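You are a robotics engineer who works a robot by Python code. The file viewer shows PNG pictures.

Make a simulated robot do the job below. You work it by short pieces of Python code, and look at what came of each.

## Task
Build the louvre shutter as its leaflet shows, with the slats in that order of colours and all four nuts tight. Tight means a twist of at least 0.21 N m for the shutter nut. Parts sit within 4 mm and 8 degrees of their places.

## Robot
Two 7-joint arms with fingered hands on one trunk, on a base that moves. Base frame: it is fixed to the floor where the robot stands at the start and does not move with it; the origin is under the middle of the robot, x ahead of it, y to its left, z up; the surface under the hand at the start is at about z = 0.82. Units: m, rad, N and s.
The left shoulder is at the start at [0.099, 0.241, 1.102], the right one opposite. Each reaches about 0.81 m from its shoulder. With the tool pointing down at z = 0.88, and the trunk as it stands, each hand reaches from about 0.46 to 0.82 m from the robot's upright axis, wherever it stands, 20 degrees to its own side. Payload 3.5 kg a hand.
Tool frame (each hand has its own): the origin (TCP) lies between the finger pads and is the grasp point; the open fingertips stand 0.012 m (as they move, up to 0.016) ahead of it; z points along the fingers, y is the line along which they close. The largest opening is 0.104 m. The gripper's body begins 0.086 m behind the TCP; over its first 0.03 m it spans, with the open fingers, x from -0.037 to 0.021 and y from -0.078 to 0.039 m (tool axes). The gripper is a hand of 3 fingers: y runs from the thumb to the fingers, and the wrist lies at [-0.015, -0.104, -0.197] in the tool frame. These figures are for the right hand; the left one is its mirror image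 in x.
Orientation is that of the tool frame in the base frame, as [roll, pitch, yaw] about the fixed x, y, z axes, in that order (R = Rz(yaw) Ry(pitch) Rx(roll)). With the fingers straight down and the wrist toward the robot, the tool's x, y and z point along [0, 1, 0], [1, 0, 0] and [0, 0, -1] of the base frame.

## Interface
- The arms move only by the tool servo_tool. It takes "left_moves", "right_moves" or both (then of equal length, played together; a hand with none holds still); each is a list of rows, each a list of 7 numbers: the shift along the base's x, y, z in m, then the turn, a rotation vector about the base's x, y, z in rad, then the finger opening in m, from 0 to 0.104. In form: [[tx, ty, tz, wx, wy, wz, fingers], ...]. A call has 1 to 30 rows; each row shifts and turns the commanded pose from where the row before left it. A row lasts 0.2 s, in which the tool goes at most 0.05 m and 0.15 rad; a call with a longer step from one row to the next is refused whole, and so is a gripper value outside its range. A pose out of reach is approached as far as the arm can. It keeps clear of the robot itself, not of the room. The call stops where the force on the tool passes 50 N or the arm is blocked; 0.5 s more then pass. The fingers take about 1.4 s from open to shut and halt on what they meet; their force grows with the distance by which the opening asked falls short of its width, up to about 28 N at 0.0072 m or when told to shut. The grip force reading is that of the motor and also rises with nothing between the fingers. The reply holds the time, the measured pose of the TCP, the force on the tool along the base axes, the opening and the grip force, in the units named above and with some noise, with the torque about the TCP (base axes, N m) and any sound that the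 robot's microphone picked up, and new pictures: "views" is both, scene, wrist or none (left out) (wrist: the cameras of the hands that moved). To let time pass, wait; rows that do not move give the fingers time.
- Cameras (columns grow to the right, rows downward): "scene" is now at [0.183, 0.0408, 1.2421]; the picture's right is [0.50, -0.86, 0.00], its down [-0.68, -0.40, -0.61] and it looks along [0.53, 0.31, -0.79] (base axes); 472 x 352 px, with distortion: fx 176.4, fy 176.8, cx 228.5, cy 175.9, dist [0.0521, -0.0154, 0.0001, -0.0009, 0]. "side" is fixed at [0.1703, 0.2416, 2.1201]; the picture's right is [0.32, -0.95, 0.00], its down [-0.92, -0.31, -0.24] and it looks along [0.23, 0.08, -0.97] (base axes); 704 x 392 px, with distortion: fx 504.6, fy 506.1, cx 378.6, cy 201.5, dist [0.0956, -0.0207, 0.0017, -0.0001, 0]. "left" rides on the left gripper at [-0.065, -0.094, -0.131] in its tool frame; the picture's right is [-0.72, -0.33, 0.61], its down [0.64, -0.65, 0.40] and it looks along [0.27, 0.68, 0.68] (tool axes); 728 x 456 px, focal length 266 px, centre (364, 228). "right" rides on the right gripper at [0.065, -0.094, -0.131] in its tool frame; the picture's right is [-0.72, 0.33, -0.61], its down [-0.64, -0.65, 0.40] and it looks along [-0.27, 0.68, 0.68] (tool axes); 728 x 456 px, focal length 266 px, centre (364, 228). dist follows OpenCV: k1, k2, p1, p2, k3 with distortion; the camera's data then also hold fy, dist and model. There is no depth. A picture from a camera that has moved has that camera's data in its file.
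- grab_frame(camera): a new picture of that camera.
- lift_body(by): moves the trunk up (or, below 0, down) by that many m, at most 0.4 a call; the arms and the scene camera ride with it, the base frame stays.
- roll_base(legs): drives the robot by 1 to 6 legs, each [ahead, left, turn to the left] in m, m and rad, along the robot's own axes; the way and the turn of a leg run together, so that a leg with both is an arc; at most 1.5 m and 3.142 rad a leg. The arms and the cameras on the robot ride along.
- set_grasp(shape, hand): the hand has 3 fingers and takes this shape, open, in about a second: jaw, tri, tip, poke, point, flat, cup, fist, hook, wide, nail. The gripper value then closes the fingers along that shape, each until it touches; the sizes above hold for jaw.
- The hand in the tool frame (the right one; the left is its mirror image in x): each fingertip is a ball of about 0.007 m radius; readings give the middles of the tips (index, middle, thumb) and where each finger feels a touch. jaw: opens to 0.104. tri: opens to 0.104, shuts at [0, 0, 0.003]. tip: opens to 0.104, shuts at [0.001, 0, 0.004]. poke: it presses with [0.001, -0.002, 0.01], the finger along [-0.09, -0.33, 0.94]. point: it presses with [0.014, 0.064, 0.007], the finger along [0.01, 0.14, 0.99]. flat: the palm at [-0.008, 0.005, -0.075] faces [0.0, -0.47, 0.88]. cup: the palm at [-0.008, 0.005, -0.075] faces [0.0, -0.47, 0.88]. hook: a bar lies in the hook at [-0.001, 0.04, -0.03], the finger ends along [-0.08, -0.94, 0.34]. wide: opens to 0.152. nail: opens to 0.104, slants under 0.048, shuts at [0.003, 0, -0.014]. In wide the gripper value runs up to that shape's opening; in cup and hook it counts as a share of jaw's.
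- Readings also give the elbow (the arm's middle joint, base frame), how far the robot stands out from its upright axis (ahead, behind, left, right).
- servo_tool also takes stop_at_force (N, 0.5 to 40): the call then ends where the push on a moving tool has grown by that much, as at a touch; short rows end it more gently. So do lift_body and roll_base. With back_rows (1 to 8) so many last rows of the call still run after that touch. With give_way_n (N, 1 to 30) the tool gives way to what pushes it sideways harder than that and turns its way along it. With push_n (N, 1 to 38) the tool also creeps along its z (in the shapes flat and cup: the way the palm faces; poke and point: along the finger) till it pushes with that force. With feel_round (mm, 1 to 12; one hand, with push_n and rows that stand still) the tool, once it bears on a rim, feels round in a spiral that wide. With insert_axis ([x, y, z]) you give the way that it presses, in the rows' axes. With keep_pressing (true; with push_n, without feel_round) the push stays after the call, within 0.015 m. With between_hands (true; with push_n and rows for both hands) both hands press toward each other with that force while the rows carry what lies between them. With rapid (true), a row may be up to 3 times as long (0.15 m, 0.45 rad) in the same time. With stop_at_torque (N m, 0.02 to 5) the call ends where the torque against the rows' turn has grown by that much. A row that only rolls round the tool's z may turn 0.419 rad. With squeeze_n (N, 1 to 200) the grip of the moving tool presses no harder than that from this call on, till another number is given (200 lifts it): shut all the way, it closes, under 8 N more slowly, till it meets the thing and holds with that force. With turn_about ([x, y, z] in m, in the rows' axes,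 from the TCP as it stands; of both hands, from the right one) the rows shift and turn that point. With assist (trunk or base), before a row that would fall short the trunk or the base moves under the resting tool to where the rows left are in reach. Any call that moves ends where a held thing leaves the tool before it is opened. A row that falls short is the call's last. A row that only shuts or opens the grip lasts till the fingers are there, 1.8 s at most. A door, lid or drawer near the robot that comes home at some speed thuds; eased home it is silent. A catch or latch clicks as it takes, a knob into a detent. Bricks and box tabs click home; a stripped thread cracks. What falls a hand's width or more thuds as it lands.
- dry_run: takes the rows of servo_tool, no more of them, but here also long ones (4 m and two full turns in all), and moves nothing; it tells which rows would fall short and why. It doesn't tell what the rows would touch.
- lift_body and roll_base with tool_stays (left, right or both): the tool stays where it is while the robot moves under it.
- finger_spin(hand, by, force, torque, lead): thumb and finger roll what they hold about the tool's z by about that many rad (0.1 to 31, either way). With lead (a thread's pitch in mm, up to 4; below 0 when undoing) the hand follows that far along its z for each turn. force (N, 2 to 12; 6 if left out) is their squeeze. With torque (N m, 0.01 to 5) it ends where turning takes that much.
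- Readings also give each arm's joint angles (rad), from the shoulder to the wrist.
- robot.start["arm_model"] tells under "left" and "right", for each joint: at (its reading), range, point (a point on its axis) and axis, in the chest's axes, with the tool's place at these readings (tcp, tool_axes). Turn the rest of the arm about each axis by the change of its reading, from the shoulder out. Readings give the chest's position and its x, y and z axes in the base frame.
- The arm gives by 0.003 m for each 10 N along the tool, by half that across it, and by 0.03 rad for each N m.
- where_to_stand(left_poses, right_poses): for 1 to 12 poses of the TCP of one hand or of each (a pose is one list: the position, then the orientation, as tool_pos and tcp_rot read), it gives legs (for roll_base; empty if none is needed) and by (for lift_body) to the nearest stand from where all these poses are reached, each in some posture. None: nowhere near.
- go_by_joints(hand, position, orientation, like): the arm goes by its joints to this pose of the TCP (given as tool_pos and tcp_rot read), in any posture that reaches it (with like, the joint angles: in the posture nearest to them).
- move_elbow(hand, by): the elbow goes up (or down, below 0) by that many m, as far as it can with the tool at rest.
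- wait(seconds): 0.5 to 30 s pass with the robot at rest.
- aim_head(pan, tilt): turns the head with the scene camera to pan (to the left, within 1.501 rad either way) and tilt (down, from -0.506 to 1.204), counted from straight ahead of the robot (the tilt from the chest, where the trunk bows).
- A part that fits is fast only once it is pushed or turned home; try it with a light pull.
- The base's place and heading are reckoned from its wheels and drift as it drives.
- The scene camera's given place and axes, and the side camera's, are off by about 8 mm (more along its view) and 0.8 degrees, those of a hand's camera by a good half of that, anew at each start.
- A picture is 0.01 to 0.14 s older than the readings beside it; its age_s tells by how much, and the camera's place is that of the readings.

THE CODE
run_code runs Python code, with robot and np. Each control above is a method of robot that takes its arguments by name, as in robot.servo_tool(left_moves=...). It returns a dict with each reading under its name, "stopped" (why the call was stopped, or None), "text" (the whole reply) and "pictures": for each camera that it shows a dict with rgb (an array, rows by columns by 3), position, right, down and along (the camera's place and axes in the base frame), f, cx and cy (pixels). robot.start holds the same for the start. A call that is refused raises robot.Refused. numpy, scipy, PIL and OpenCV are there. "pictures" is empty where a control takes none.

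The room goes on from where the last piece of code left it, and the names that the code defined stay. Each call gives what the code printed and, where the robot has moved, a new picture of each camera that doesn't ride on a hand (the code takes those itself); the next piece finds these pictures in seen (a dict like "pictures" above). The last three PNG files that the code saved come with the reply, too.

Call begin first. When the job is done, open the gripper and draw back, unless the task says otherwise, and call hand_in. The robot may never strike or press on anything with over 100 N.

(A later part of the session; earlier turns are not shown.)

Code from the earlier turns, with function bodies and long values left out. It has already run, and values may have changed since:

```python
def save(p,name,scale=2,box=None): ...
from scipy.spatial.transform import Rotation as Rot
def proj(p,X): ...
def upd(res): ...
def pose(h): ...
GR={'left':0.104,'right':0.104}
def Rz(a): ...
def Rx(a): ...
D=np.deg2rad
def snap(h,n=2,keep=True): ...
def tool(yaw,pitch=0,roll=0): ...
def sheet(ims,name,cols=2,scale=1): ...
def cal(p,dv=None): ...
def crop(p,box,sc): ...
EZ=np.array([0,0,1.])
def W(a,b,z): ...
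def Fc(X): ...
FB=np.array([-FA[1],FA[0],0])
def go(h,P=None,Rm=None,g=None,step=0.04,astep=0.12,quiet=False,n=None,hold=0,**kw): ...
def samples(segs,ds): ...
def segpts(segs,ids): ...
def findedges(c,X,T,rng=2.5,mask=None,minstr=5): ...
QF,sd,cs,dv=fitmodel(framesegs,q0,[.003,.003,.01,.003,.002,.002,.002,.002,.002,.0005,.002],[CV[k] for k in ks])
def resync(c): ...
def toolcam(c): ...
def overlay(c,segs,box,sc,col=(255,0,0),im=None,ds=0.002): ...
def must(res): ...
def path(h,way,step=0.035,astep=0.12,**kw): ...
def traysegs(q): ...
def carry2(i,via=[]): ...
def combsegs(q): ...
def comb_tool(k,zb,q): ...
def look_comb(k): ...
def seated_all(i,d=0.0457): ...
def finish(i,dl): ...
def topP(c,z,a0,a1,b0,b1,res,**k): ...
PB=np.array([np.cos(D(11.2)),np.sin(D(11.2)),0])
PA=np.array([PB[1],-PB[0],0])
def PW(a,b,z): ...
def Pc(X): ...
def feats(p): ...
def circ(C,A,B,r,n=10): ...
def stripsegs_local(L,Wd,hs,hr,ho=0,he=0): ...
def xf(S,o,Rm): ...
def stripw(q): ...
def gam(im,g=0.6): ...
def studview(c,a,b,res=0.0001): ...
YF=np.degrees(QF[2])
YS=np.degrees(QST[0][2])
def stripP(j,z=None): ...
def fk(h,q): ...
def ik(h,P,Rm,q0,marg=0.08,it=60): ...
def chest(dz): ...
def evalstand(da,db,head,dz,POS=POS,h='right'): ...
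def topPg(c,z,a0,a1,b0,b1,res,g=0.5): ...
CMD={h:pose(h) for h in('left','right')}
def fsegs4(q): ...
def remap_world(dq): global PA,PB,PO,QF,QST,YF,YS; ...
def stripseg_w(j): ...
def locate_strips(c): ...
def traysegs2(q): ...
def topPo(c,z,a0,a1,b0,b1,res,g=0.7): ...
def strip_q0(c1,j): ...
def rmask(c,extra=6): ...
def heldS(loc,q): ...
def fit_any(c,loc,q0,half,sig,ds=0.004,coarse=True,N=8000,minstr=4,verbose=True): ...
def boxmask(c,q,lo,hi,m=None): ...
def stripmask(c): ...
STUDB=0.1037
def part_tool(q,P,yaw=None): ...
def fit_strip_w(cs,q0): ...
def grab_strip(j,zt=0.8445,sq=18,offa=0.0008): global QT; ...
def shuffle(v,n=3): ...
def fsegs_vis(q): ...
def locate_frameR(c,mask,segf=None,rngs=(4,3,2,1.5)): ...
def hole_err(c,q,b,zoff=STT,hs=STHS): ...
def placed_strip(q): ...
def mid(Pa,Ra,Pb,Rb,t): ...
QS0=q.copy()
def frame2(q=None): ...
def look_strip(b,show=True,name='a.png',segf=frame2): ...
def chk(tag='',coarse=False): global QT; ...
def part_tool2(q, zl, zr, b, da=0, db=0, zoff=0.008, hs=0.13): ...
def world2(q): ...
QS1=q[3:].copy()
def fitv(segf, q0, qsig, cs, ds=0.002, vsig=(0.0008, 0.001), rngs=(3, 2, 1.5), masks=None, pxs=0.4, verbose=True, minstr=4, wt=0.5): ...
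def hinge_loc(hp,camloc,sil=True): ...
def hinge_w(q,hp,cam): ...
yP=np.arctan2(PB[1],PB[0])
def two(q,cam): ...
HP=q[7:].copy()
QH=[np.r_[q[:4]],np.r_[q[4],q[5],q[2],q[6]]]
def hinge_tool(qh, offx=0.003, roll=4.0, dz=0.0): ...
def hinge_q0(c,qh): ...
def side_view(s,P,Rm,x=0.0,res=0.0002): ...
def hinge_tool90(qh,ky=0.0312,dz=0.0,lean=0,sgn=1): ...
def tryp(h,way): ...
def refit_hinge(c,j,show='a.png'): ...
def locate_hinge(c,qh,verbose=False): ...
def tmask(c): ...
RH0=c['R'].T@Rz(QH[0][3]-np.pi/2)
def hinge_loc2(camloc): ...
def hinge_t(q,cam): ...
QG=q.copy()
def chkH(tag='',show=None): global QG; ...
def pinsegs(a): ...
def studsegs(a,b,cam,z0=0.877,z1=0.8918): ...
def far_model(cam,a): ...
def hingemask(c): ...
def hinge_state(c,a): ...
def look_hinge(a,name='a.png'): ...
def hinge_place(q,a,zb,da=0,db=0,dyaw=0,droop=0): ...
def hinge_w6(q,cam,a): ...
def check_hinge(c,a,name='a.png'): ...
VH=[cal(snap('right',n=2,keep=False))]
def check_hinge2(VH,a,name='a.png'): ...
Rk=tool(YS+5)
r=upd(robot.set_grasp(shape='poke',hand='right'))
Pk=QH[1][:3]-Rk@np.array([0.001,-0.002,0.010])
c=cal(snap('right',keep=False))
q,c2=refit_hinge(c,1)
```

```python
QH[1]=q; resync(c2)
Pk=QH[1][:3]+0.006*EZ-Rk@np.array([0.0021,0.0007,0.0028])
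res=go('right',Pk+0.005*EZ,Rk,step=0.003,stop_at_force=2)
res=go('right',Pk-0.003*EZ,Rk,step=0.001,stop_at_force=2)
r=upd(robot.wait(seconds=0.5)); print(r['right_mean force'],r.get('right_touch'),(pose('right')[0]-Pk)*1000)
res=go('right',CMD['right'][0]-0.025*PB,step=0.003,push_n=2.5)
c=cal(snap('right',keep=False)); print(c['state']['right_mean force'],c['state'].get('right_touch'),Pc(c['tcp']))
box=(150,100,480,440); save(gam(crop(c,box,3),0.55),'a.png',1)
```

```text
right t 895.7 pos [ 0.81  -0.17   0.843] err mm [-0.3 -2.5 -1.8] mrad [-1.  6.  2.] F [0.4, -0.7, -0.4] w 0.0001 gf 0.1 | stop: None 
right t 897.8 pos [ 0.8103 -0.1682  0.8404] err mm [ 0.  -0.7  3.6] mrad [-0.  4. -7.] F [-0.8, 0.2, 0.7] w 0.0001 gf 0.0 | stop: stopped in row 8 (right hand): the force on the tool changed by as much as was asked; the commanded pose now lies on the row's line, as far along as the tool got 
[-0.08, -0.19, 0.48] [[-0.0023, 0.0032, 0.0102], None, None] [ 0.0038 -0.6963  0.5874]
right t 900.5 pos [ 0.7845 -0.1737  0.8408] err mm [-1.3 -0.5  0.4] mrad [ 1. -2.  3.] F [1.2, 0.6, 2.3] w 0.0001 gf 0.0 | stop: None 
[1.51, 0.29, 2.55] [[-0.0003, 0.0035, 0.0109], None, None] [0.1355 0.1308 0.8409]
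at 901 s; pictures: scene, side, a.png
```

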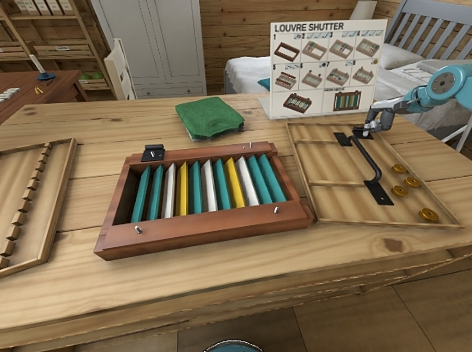

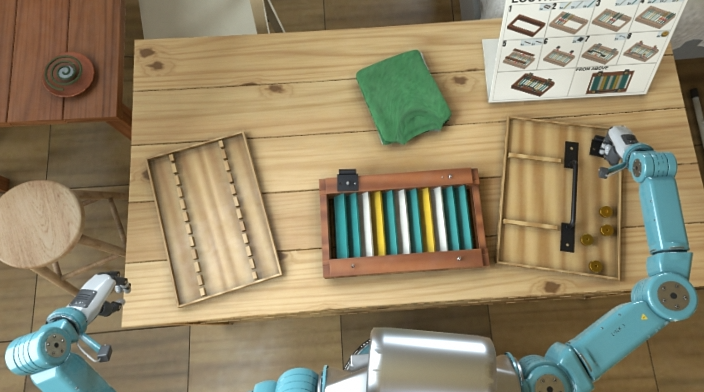

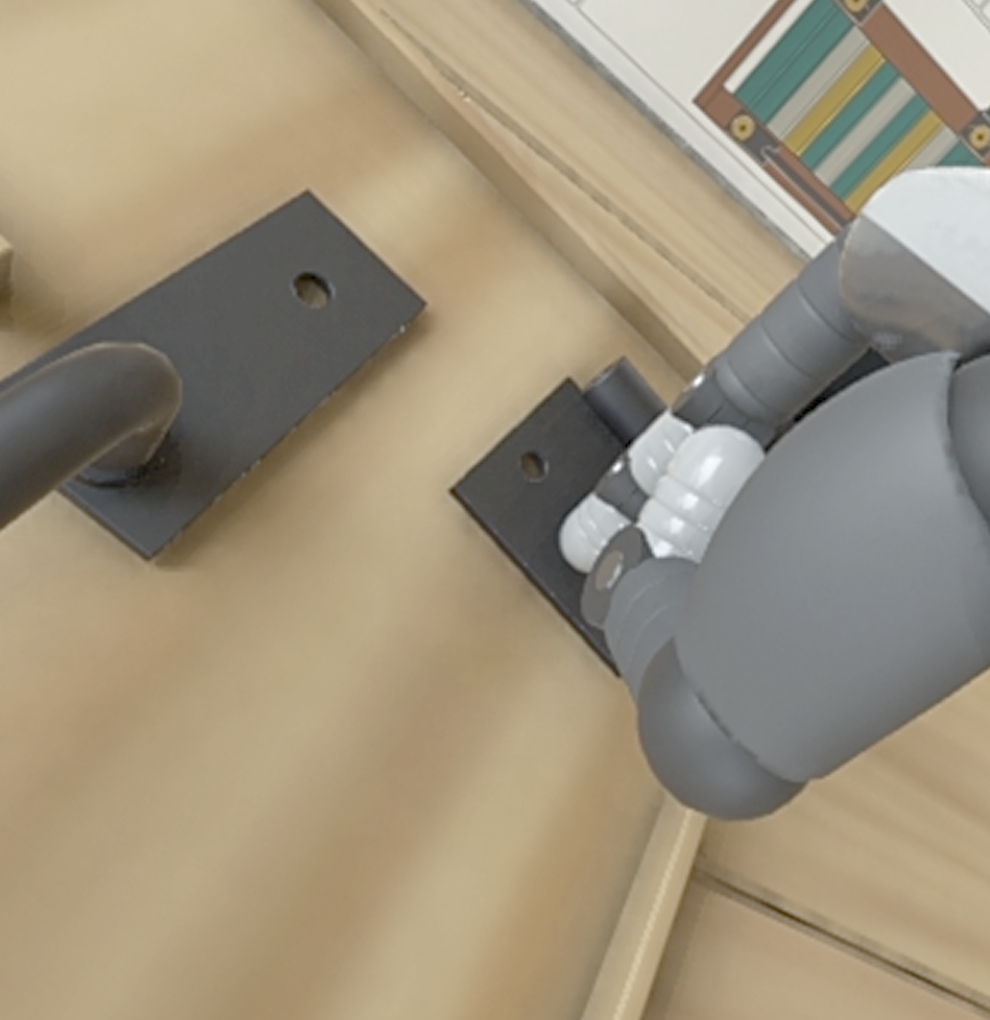

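```python
CMD['right']=(pose('right')[0],Rk)
res=go('right',CMD['right'][0]-0.088*PB-0.004*PA,step=0.004,push_n=2.5)
CMD['right']=(pose('right')[0],Rk); Pe=pose('right')[0]
res=go('right',Pe+0.022*EZ,step=0.005)
c=cal(snap('right',keep=False))
h0=Pe+Rk@np.array([0.0021,0.0007+0.003,0]); 
best=None
for dy in(-10,-3,4):
    for db in(0,0.004,0.008):
        qq=np.r_[(h0+db*PB)[:2],0.831,yP+D(dy)]
        X,T=segpts(hinge_w(qq,HP,c['position']),samples(hinge_w(qq,HP,c['position']),0.002)); o=findedges(c,X,T,2.5,tmask(c),8); sc=(o[0]*np.minimum(o[3],40)).sum()
        if best is None or sc>best[0]: best=(sc,qq)
QH[1]=best[1]
q,c2=refit_hinge(c,1)
```

```text
right t 906.1 pos [ 0.6986 -0.1881  0.8403] err mm [ 1.2 -0.7 -0.3] mrad [ 1.  2. -4.] F [1.1, 0.3, 2.6] w 0.0001 gf 0.1 | stop: None 
right t 907.4 pos [ 0.6977 -0.1874  0.8602] err mm [-0.9  0.7 -2.1] mrad [-0.  4. -4.] F [0.1, -0.5, 0.5] w 0.0001 gf 0.1 | stop: None 
n [113] med [0.24]
[129.8672  47.1231 830.9997] -1.365019659345656 [[-0.0404 -0.0149  0.9399  0.1003 -0.1069 -0.0112]]
at 908 s; pictures: scene, side, a.png
```

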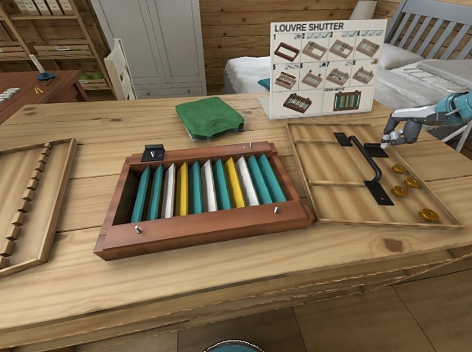

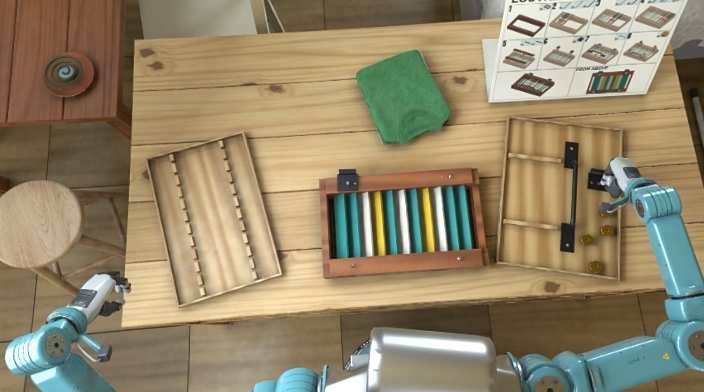

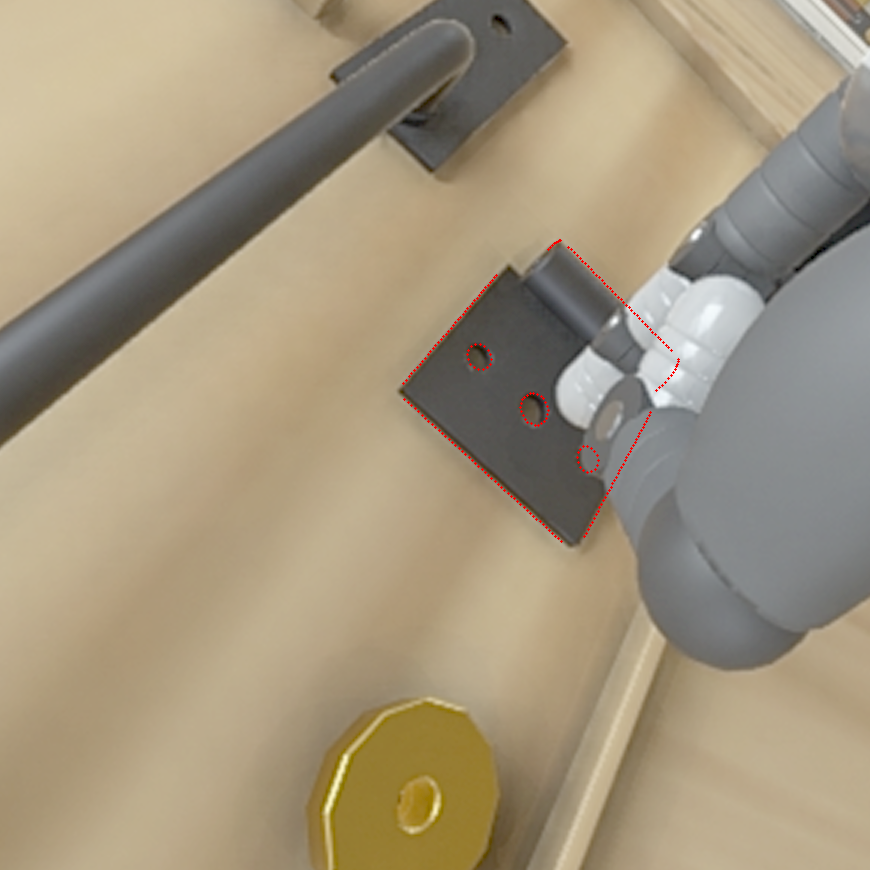

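```python
HP[10]=0.00317; HTH=0.004; QH[1]=q
def hinge_state(c,a):
    o=c['tcp']+c['R']@QG[:3]; Rw=c['R']@Rot.from_rotvec(QG[3:6]).as_matrix()@RH0
    B=o-HTH*Rw[:,2]; e=(Fc(B)-[a,STUDB,0.893])*1000
    return e,Rot.from_matrix(Rz(D(YF)-np.pi/2).T@Rw).as_rotvec()
def hinge_place(q,a,zb,da=0,db=0,dyaw=0,droop=0):
    Rh=Rot.from_rotvec(q[3:6]).as_matrix()@RH0; Rw=Rz(D(YF)-np.pi/2+dyaw)@Rx(D(droop)); Rm=Rw@Rh.T
    return W(a+da,STUDB+db,zb)+HTH*Rw[:,2]-Rm@np.array(q[:3]),Rm
path('right',[(PW(0.12,0.05,0.91),Rk)],step=0.02)
r=upd(robot.set_grasp(shape='tip',hand='right')); r=go('right',g=0.050,hold=2,quiet=True)
P,Rm=hinge_tool90(QH[1],lean=18)
path('right',[(PW(0.10,0.05,0.92),Rm),(P+0.03*EZ,Rm)],step=0.025)
c=cal(snap('right',keep=False)); q,c2=refit_hinge(c,1,'b.png'); QH[1]=q; resync(c2)
P,Rm=hinge_tool90(QH[1],lean=18,ky=0.0308)
res=go('right',P+0.012*EZ,Rm,step=0.004,stop_at_force=2)
c,dv=locate_hinge(cal(snap('right',keep=False)),QH[1],True); print(dv*1000,resync(c))
res=go('right',P+0.0003*EZ,Rm,step=0.0015,stop_at_force=2)
c,dv=locate_hinge(cal(snap('right',keep=False)),QH[1],True); print(dv*1000,resync(c),(Pc(c['tcp'])-Pc(P))*1000,c['state']['right_mean force'],c['state'].get('right_touch'))
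box=(200,180,440,420); save(overlay(c,hinge_w(QH[1],HP,c['position']),box,4,im=gam(crop(c,box,4),0.5),ds=0.001),'a.png',1)
```

```text
n [145] med [0.16]
[131.6616  45.3749 830.9996] -1.5074817892603116 [[ 0.0545  0.0842  0.4587 -0.0139 -0.1727 -0.005 ]]
right t 917.9 pos [ 0.7329 -0.1806  0.8506] err mm [ 2.1  1.  -0.5] mrad [3. 2. 4.] F [0.3, 0.5, 0.2] w 0.0504 gf 0.1 | stop: None 
n [137] med [0.22]
[-0.6938 -0.2733  0.7726 -0.1692 -0.3339 -0.1276] (array([0.4, 0.8, 0.1]), array([ 3.4, -0.1,  4.8]))
right t 920.2 pos [ 0.7308 -0.1796  0.8402] err mm [0.  2.  0.8] mrad [-7. -2.  5.] F [0.1, 0.1, 0.6] w 0.0504 gf 0.1 | stop: None 
n [129] med [0.2]
[-0.4636 -0.002   0.5324 -0.1959 -0.3353 -0.1694] (array([-1.7,  0.6,  0.4]), array([-4.7, -4. ,  4. ])) [-0.9307 -1.5129  0.6985] [-0.37, 0.01, 1.16] [[0.0029, 0.0345, 0.0122], None, None]
at 921 s; pictures: scene, side, b.png, a.png
```

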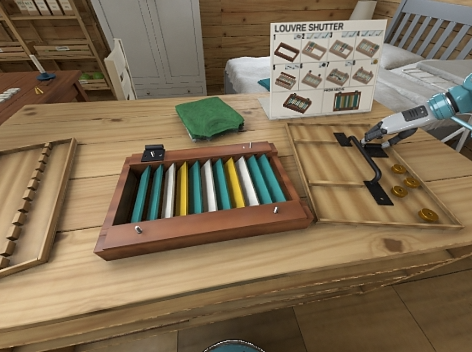

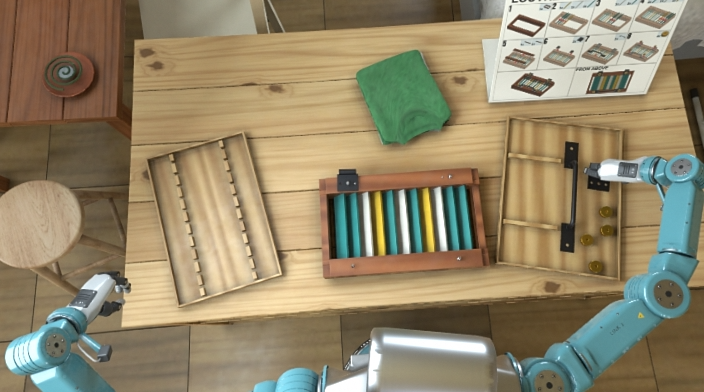

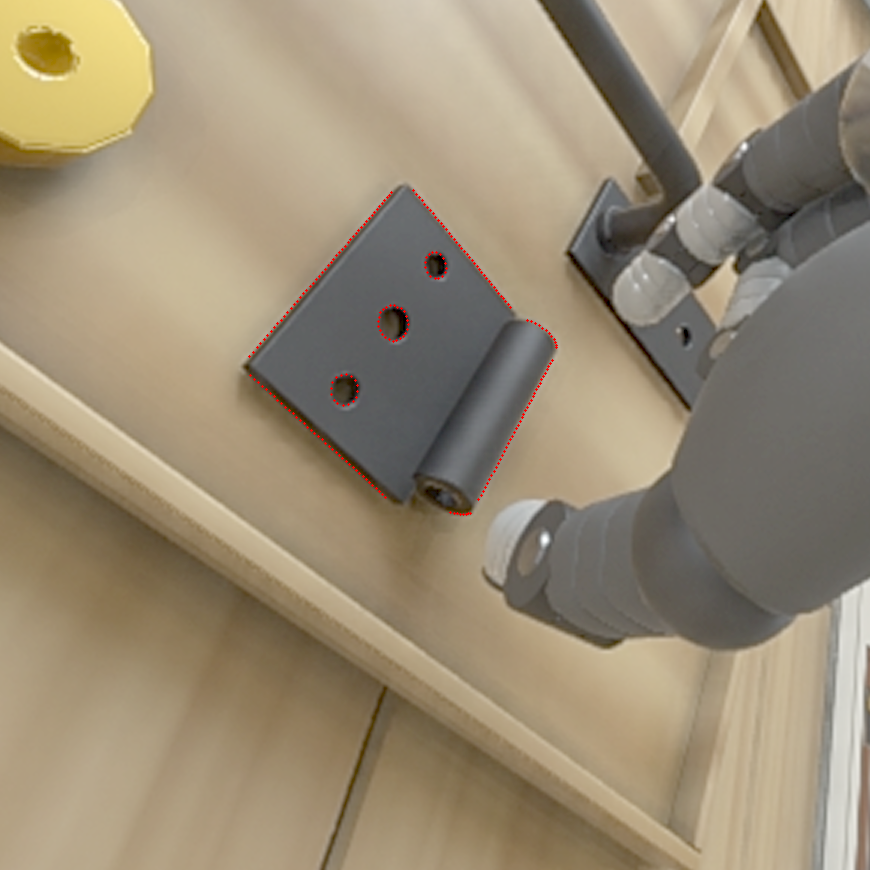

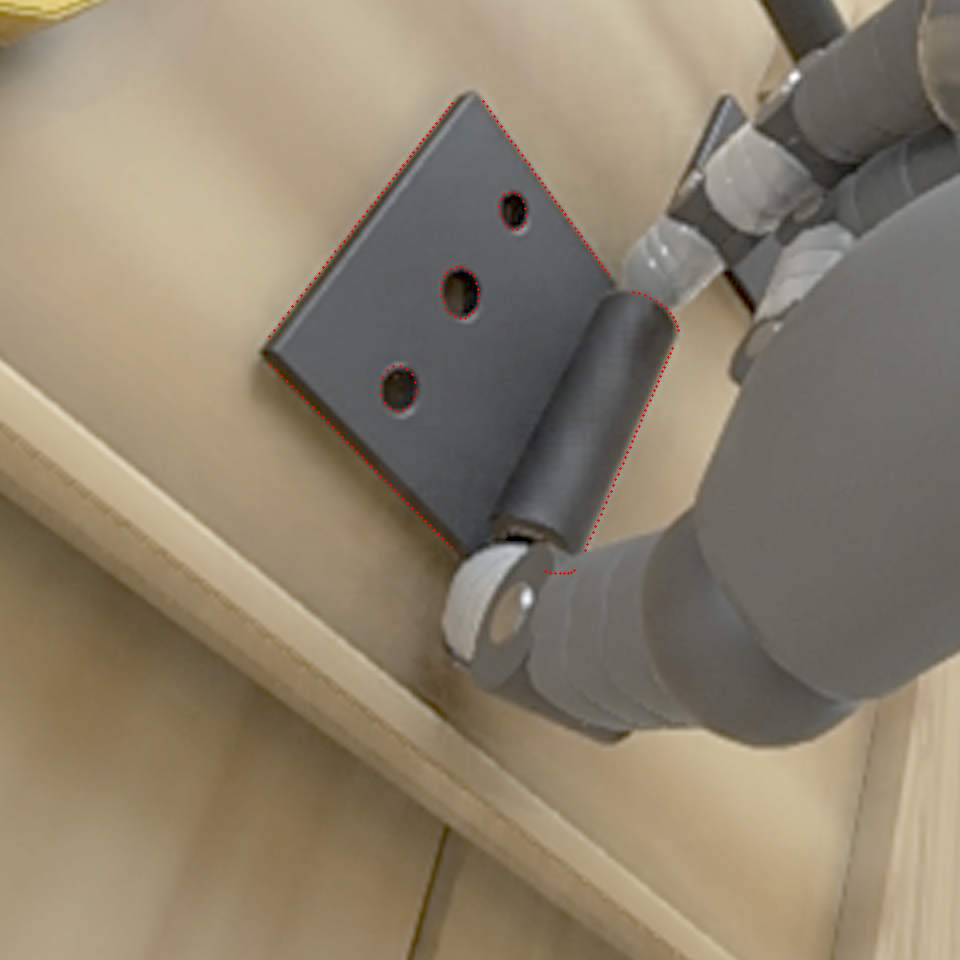

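```python
res=go('right',P+0.0012*EZ+0.0008*PB,Rm,step=0.001)
c,dv=locate_hinge(cal(snap('right',keep=False)),QH[1],True); print(dv*1000,resync(c),(Pc(c['tcp'])-Pc(P))*1000,c['state']['right_mean force'],c['state'].get('right_touch'))
RH0=c['R'].T@Rz(QH[1][3]-np.pi/2)
QG=hinge_q0(c,QH[1]); print(QG*1000)
if QG[0]>0.0302:
    res=must(go('right',g=0.0,hold=4,squeeze_n=200)); print(res['right_fingertips'])
    QG[0]-=0.001
    c=chkH('grip','b.png'); c=chkH('grip','b.png')
    if c['state']['right_finger_force']>12:
        res=go('right',CMD['right'][0]+0.007*EZ,step=0.0015)
        for i in range(2): c=chkH('up','a.png')
```

```text
right t 921.5 pos [ 0.7319 -0.1807  0.839 ] err mm [ 0.4  0.7 -1.3] mrad [ 4. -0. -4.] F [-0.5, -0.3, 0.5] w 0.0502 gf 0.1 | stop: None 
n [129] med [0.2]
[-0.0694 -0.5663  0.6174 -0.2065 -0.3699 -0.1628] (array([ 0. , -0.3, -0.7]), array([ 3.4, -0.5, -4.8])) [0.2645 0.7952 0.5254] [-0.12, 0.27, 0.49] None
[31.9693  0.0679 -1.3313  0.      0.      0.    ]
right t 923.9 pos [ 0.7328 -0.1796  0.8404] err mm [1.2 2.1 0.8] mrad [3. 1. 1.] F [0.5, 0.04, 1.27] w 0.035 gf 28.0 | stop: None 
[[0.0067, 0.0241, 0.0037], [-0.009, -0.0028, -0.0567], [-0.0007, -0.0248, 0.0031]]
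grip 924.4 [ 33.   -0.   -0.2  36.  -39.2 -57.1] 0.0354 27.7 [0.77, 0.59, 2.62] [[0.0056, 0.0217, 0.0033], None, [0.0019, -0.0217, 0.0007]]
grip 924.9 [ 35.1   1.4  -0.5  38.8 -41.4 -13.9] 0.0354 28.1 [0.43, 0.6, 2.75] [[0.006, 0.0223, 0.0034], None, [0.004, -0.0214, 0.0012]]
right t 926.2 pos [ 0.732  -0.1816  0.8474] err mm [0.4 0.1 0.8] mrad [1. 0. 1.] F [0.9, 0.2, -0.1] w 0.0354 gf 28.3 | stop: None 
up 926.7 [ 34.8   1.7  -0.2  36.9 -25.5 -26.2] 0.0354 28.0 [0.01, -0.04, -0.83] [[0.0047, 0.0222, 0.0021], None, [0.0051, -0.0222, 0.0009]]
up 927.2 [ 34.    0.9   0.6  61.5 -18.1 -15.9] 0.0328 28.5 [-0.4, -0.07, -1.28] [[0.0005, 0.0205, 0.0018], None, [0.0086, -0.022, 0.0009]]
at 927 s; pictures: scene, side, b.png, a.png
```

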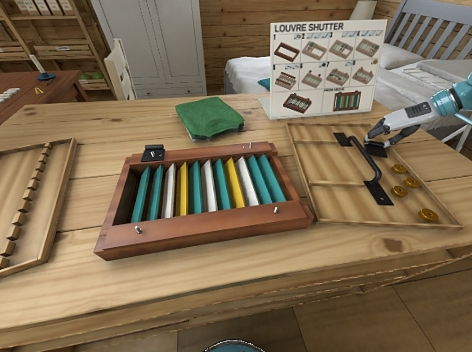

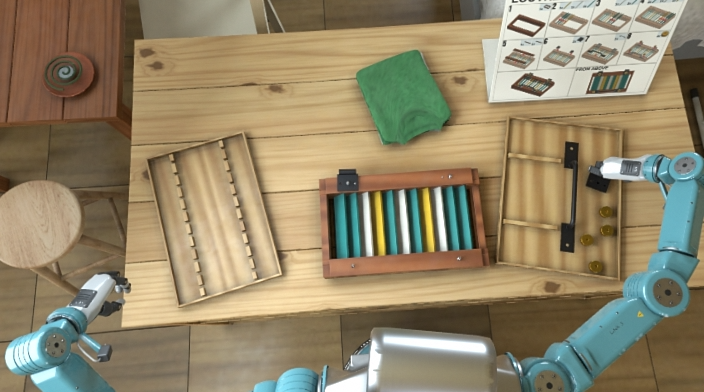

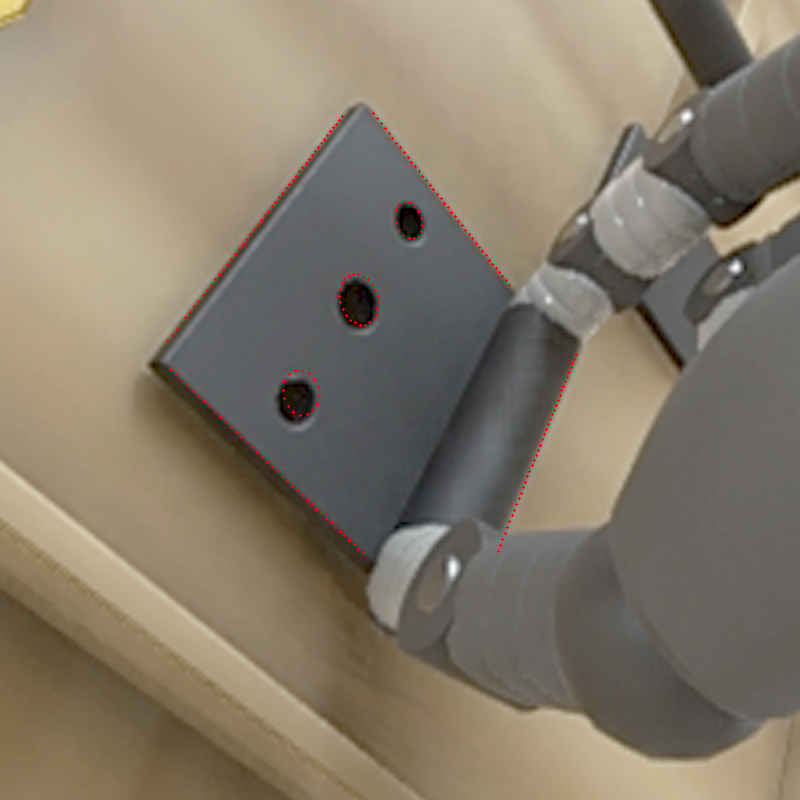

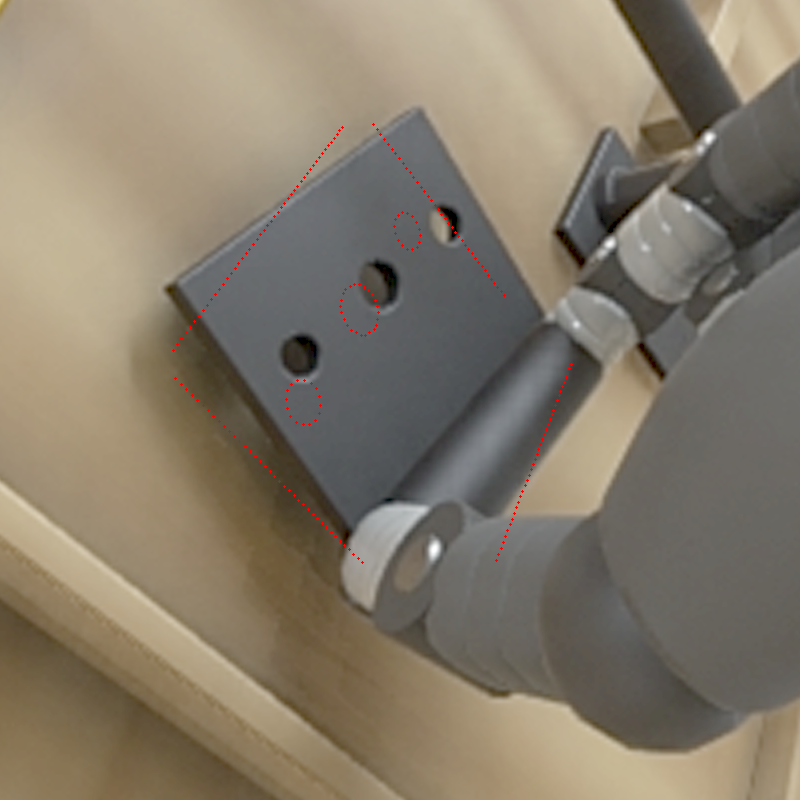

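```python
res=go('right',CMD['right'][0]-0.0075*EZ,step=0.0015,stop_at_force=2)
res=go('right',g=0.052,hold=3)
res=go('right',CMD['right'][0]+0.025*EZ,step=0.005)
c=cal(snap('right',keep=False))
def coarse_hinge(c,q0,dys=range(-24,25,4),rng=0.008):
    best=None; m=tmask(c)
    for dy in dys:
        for da in np.arange(-rng,rng+1e-6,0.002):
            for db in np.arange(-rng,rng+1e-6,0.002):
                qq=np.r_[q0[:3]+da*PA+db*PB,q0[3]+D(dy)]; S=hinge_w(qq,HP,c['position'])
                X,T=segpts(S,samples(S,0.004)); o=findedges(c,X,T,1.5,m,8); sc=(o[0]*np.minimum(o[3],40)).sum()
                if best is None or sc>best[0]: best=(sc,qq)
    return best[1]
QH[1]=coarse_hinge(c,QH[1],range(-24,5,4),0.01)
q,c2=refit_hinge(c,1)
```

```text
right t 929.1 pos [ 0.7337 -0.1814  0.8414] err mm [2.1 0.3 2.3] mrad [-1.  4.  2.] F [0.0, 0.6, 0.2] w 0.0317 gf 27.4 | stop: stopped in row 5 (right hand): the force on the tool changed by as much as was asked; the commanded pose now lies on the row's line, as far along as the tool got 
right t 930.8 pos [ 0.7334 -0.1819  0.8409] err mm [-0.3 -0.5 -0.5] mrad [ 2. -2. -2.] F [0.12, -0.04, 0.03] w 0.0528 gf 0.0 | stop: None 
right t 932.4 pos [ 0.7343 -0.1803  0.8649] err mm [ 0.6  1.1 -1.5] mrad [ 2. -2. -2.] F [0.4, 0.3, 0.2] w 0.0525 gf 0.0 | stop: None 
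n [145] med [0.15]
[126.9072  45.8128 830.9994] -11.020630480597106 [[-0.0112 -0.033   0.6154 -0.0134 -0.1422  0.0136]]
at 933 s; pictures: scene, side, a.png
```

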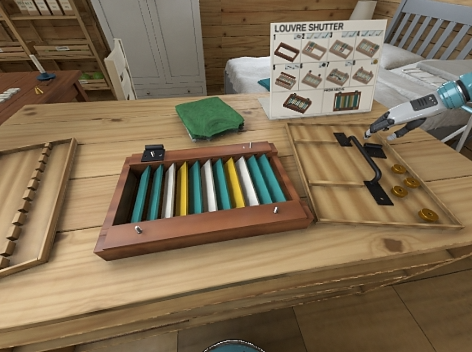

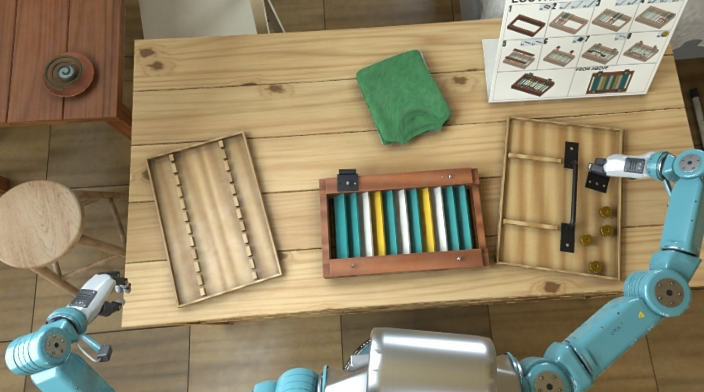

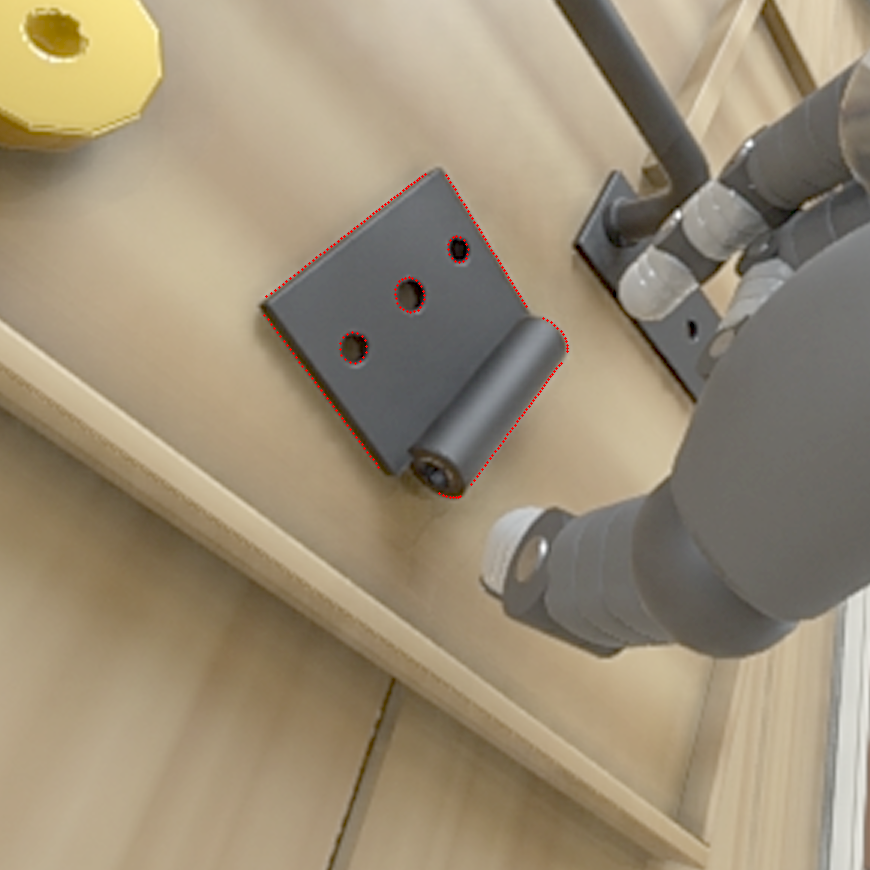

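```python
QH[1]=q; resync(c2)
P,Rm=hinge_tool90(QH[1],lean=20,ky=0.0312,dz=0.0013)
path('right',[(P+0.02*EZ,Rm)],step=0.01,astep=0.05)
r=go('right',g=0.049,hold=2,quiet=True)
c,dv=locate_hinge(cal(snap('right',keep=False)),QH[1],True); print(dv*1000,resync(c))
res=go('right',P+0.008*EZ,Rm,step=0.003,stop_at_force=2)
c,dv=locate_hinge(cal(snap('right',keep=False)),QH[1],True); print(dv*1000,resync(c))
res=go('right',P,Rm,step=0.0015,stop_at_force=2)
c,dv=locate_hinge(cal(snap('right',keep=False)),QH[1],True); print(dv*1000,resync(c),(Pc(c['tcp'])-Pc(P))*1000,c['state']['right_mean force'],c['state'].get('right_touch'))
RH0=c['R'].T@Rz(QH[1][3]-np.pi/2)
QG=hinge_q0(c,QH[1]); print(QG*1000, 'ball centre in hinge frame',RH0.T@(np.array([0.0003,0,0.0035])-QG[:3])*1000,c['state']['right_fingertips'])
box=(200,180,440,420); save(overlay(c,hinge_w(QH[1],HP,c['position']),box,4,im=gam(crop(c,box,4),0.5),ds=0.001),'a.png',1)
```

```text
n [145] med [0.16]
[ 0.6352 -0.3094  0.9903 -0.0833 -0.2752 -0.1091] (array([-0.6, -0.5,  1.1]), array([-3.4,  4.8,  5.1]))
right t 936.8 pos [ 0.7296 -0.1811  0.8479] err mm [-1.4  0.7 -0.5] mrad [-1. -2. -5.] F [-0.1, 0.7, -0.3] w 0.0486 gf 0.1 | stop: None 
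n [131] med [0.27]
[ 0.7244 -0.3475  0.8896 -0.2578 -0.3    -0.1033] (array([-0.6,  0.1, -0.5]), array([ 0.3, -4.8, -4.8]))
right t 938.6 pos [ 0.7323 -0.182   0.8392] err mm [ 1.3 -0.2 -1.2] mrad [-2.  5. -3.] F [-0.1, -0.2, 0.5] w 0.0486 gf 0.0 | stop: None 
n [129] med [0.18]
[ 0.1887  0.0146  1.8805 -0.2273 -0.3002 -0.1062] (array([ 0.6, -0.4,  0.7]), array([-2.2,  3.5, -4. ])) [0.493  0.4787 0.7487] [-0.25, 0.42, 0.27] None
[32.4612  0.2897 -0.908   0.      0.      0.    ] ball centre in hinge frame [ 0.4034 31.752   6.7455] [[-0.0005, 0.0303, 0.0043], [-0.0092, -0.004, -0.047], [-0.0008, -0.0324, 0.0025]]
at 939 s; pictures: scene, side, a.png
```

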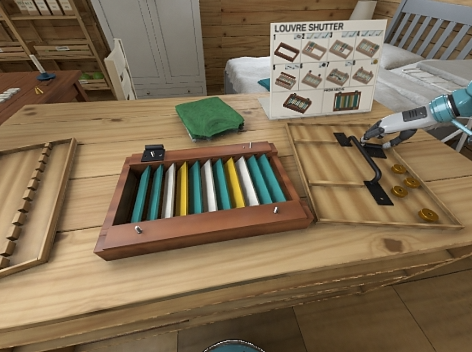

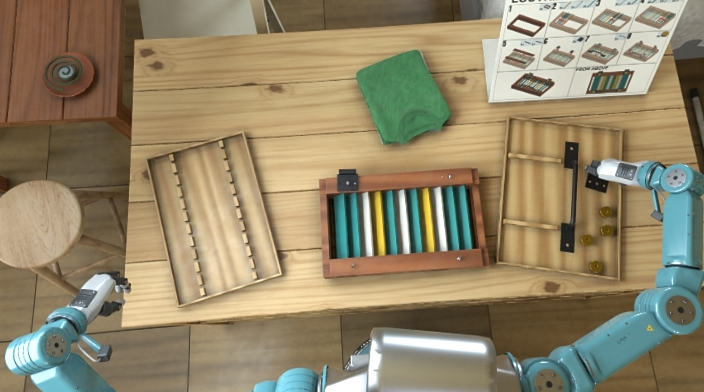

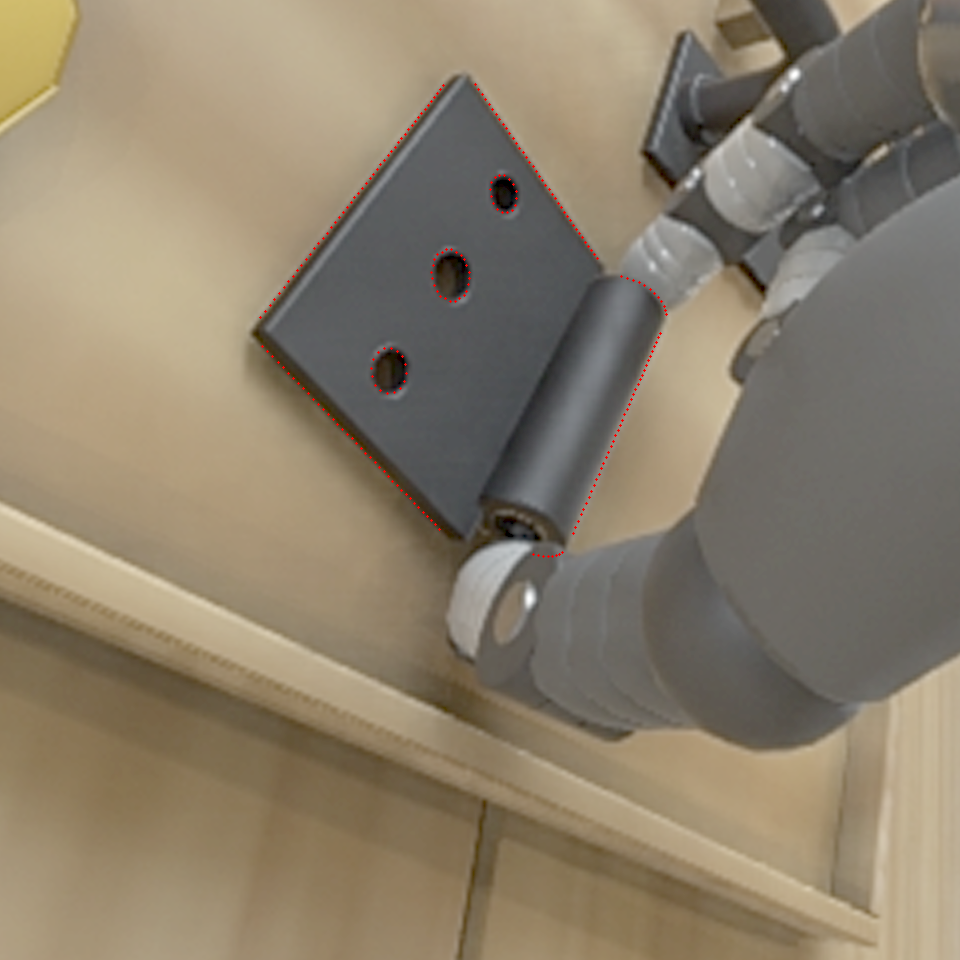

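```python
def hinge_loc2(camloc):
    S=hinge_loc(HP,camloc)[:3+24+1]
    return S
def chkH(tag='',show=None):
    global QG
    c=cal(snap('right',n=2,keep=False)); ct=toolcam(c); m=tmask(c)
    def score(q):
        S=hinge_t(q,ct['position']); X,T=segpts(S,samples(S,0.002)); o=findedges(ct,X,T,1.0,m,6); return (o[0]*np.minimum(o[3],30)).sum()
    cands=[]
    starts=[QG]+[QG+np.array(d) for d in([0,-0.001,-0.001,-0.03,0,0],[-0.0015,-0.0005,0,0,0,0],[0.0015,-0.0005,0,0,0,0])]
    for q0 in starts:
        q,sd,_,_=fitv(hinge_t,q0,[.001,.001,.001,.04,.04,.03],[ct],vsig=(1e-6,1e-6),rngs=(3,2,1.5),masks=[m],verbose=False); cands.append((score(q),q))
    sc,QG=max(cands,key=lambda t:t[0])
    s=c['state']; print(tag,s['t'],(QG*1000).round(1),int(sc),s['right_gripper_width'],s['right_finger_force'],s['right_mean force'],s.get('right_touch'))
    if show:
        box=(220,170,420,370); save(overlay(ct,hinge_t(QG,ct['position']),box,4,im=gam(crop(c,box,4),0.5),ds=0.001),show,1)
    return c
res=must(go('right',g=0.0,hold=4,squeeze_n=200)); print(res['right_fingertips'])
QG[0]-=0.001
c=chkH('grip','b.png')
if c['state']['right_finger_force']>12:
    res=go('right',CMD['right'][0]+0.007*EZ,step=0.0015)
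    for i in range(4): c=chkH('up','a.png')
```

```text
right t 940.8 pos [ 0.7323 -0.182   0.839 ] err mm [ 0.8  0.2 -2.1] mrad [-0.  2.  1.] F [0.17, 0.02, -0.17] w 0.0339 gf 27.9 | stop: None 
[[-0.001, 0.0225, 0.0034], [-0.0093, -0.0027, -0.0572], [0.0016, -0.0249, 0.0031]]
grip 941.3 [ 30.5   0.5  -1.8  -3.9 -62.4  20.6] 3229 0.0333 28.0 [0.33, -0.18, -0.23] [[-0.0015, 0.0224, 0.0014], None, [-0.0005, -0.0225, 0.001]]
right t 942.6 pos [ 0.7325 -0.182   0.8463] err mm [ 1.   0.2 -1.8] mrad [-0.  2.  1.] F [0.2, -1.0, -0.8] w 0.0335 gf 27.9 | stop: None 
up 943.1 [ 30.5  -0.8  -1.7   4.3 -83.   -6.7] 3023 0.0335 28.1 [-0.2, -0.06, -1.12] [[-0.0002, 0.0229, 0.0017], None, [-0.0021, -0.022, 0.0016]]
up 943.6 [ 30.5  -0.8  -1.6   3.9 -85.9  -7.1] 3049 0.0335 28.4 [-0.31, -0.07, -1.43] [[-0.0001, 0.0218, 0.0015], None, [-0.0016, -0.0219, 0.0006]]
up 944.1 [ 30.4  -0.7  -1.5   2.  -86.7  -7.2] 3000 0.0335 27.8 [0.14, 0.01, -1.15] [[0.0005, 0.0215, 0.002], None, [-0.001, -0.0214, 0.0]]
up 944.6 [ 30.5  -0.9  -1.7   4.3 -83.9  -7.8] 3008 0.0335 28.3 [-0.1, -0.01, -1.47] [[-0.0005, 0.0229, 0.0024], None, [-0.0015, -0.0226, 0.001]]
at 945 s; pictures: scene, side, b.png, a.png
```

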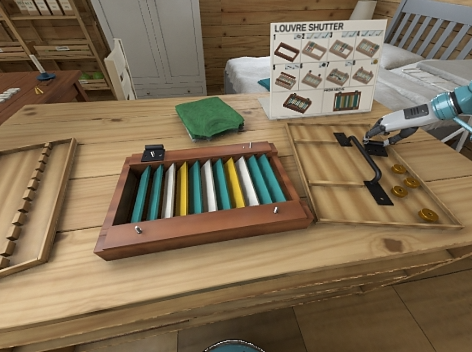

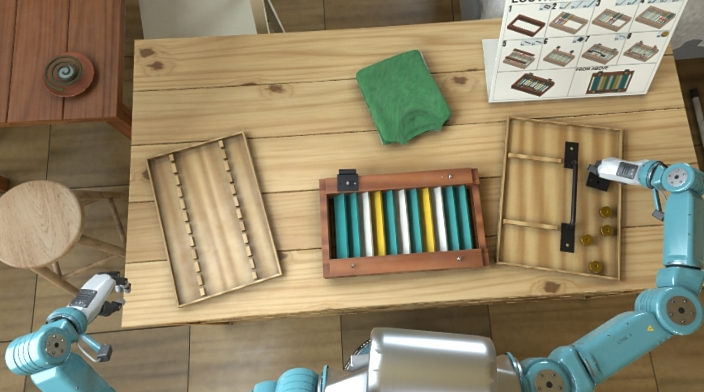

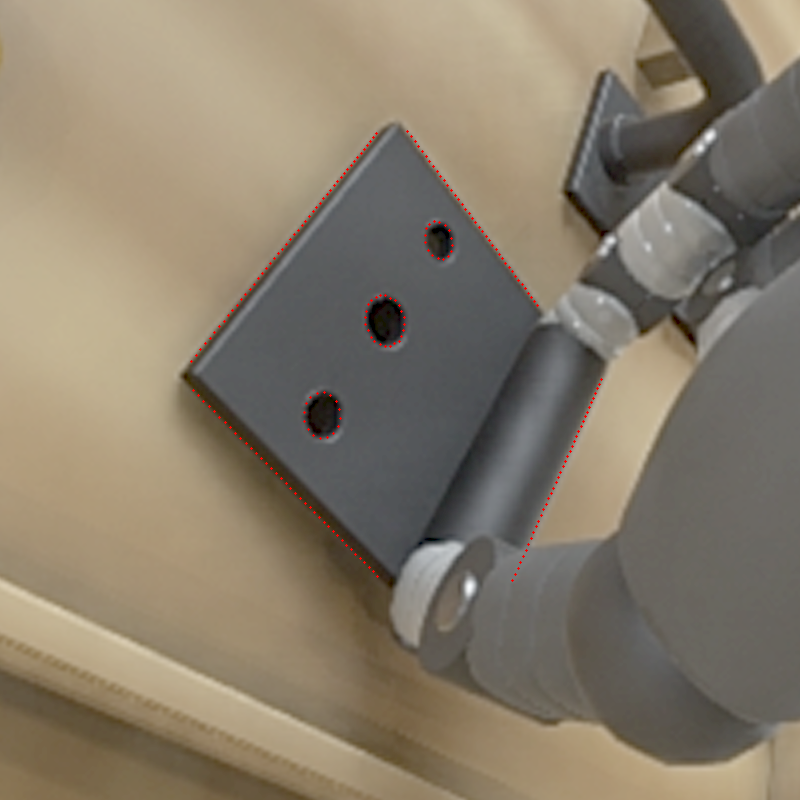

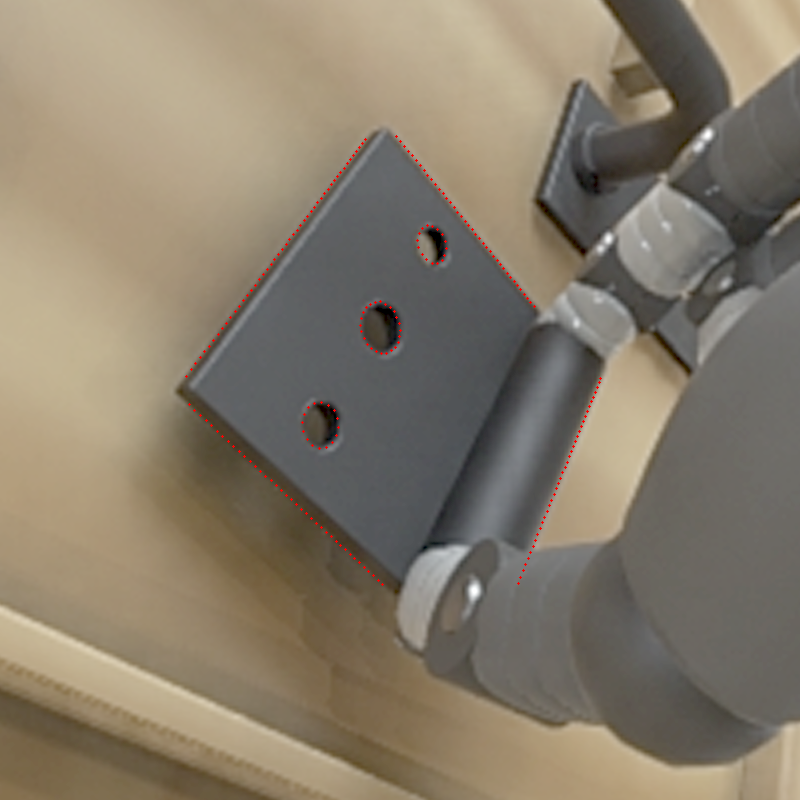

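```python
def far_model(cam,a):
    La,Lb=QF[4],QF[5]; z=QF[3]
    S=[(W(-La,-Lb+.003,z),W(-La,Lb-.003,z)),(W(La,-Lb+.003,z),W(La,Lb-.003,z))]
    for qs in(QS0,QS1):
        o=W(qs[0],qs[1],0.875); Rs=Rz(D(YF)-np.pi/2+qs[3]); V=lambda *a:np.array(a,float)
        L=[(V(-.1868,-.019,0),V(-.1868,.019,0)),(V(.1868,-.019,0),V(.1868,.019,0)),(V(-.183,.021,0),V(.183,.021,0))]
        if qs is QS0: L.append((V(-.183,-.021,0),V(.183,-.021,0)))
        S+=xf(L,o,Rs)
    return S+studsegs(a,STUDB,cam,z0=0.880)
PR,RR=hinge_place(QG,0.13,0.915)
P1=CMD['right'][0]*[1,1,0]+0.905*EZ; R1=CMD['right'][1]
print(tryp('right',[(P1,R1),(PR,RR),(PR-0.04*EZ,RR)]))
must(go('right',CMD['right'][0]+0.02*EZ,step=0.004,quiet=True)); c=chkH('20')
must(go('right',P1,R1,step=0.006,quiet=True)); c=chkH('up')
must(go('right',*mid(P1,R1,PR+0.005*EZ,RR,0.6),step=0.008,astep=0.035,quiet=True)); c=chkH('mid')
PR,RR=hinge_place(QG,0.13,0.915)
must(go('right',PR,RR,step=0.008,astep=0.035))
c2,e,w=look_hinge(0.13,'b.png')
box=(0,0,728,456); save(overlay(c2,far_model(c2['position'],0.13)+pinsegs(0.13),box,2,im=gam(crop(c2,box,2),0.6),col=(0,255,0),ds=0.003),'a.png',1)
```

```text
(True, '')
20 946.7 [ 30.4   0.   -1.7   7.7 -87.8  -3.7] 3302 0.0332 28.3 [-0.2, -0.26, -1.08] [[-0.0001, 0.0229, 0.0028], None, [-0.0007, -0.0206, 0.0013]]
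up 948.9 [ 30.4   0.2  -1.5   3.5 -91.   -0.4] 3223 0.0332 28.1 [0.11, -0.01, -0.93] [[0.0004, 0.0229, 0.0018], None, [-0.0015, -0.0211, 0.0017]]
mid 956.3 [ 30.3  -1.2  -1.4   2.  -98.  -31.3] 1859 0.0322 28.4 [-0.13, -0.34, -1.27] [[-0.0009, 0.0241, 0.004], None, [-0.001, -0.0192, 0.0001]]
right t 960.7 pos [0.6069 0.1997 0.9227] err mm [-0.6  2.3 -2.4] mrad [-1.  4.  3.] F [1.2, 0.6, -1.0] w 0.0321 gf 27.6 | stop: None 
 961.2 [  31.3   -0.6   -1.2   -6.5 -107.   -12.8] 1698 0.0321 27.6 [-0.31, 0.06, -1.04] [[-0.0015, 0.0224, 0.0045], None, [-0.0001, -0.0212, 0.0018]]
dv [ 0.3  0.9 -0.6 -0.2 -0.7 -1.9] resync (array([-1.2,  2.6, -2.6]), array([-1. ,  2.8,  1.3]))
hole [-3.5 -1.  19.1] rot deg [ 0.4  0.8 -0.8]
at 961 s; pictures: scene, side, b.png, a.png
```

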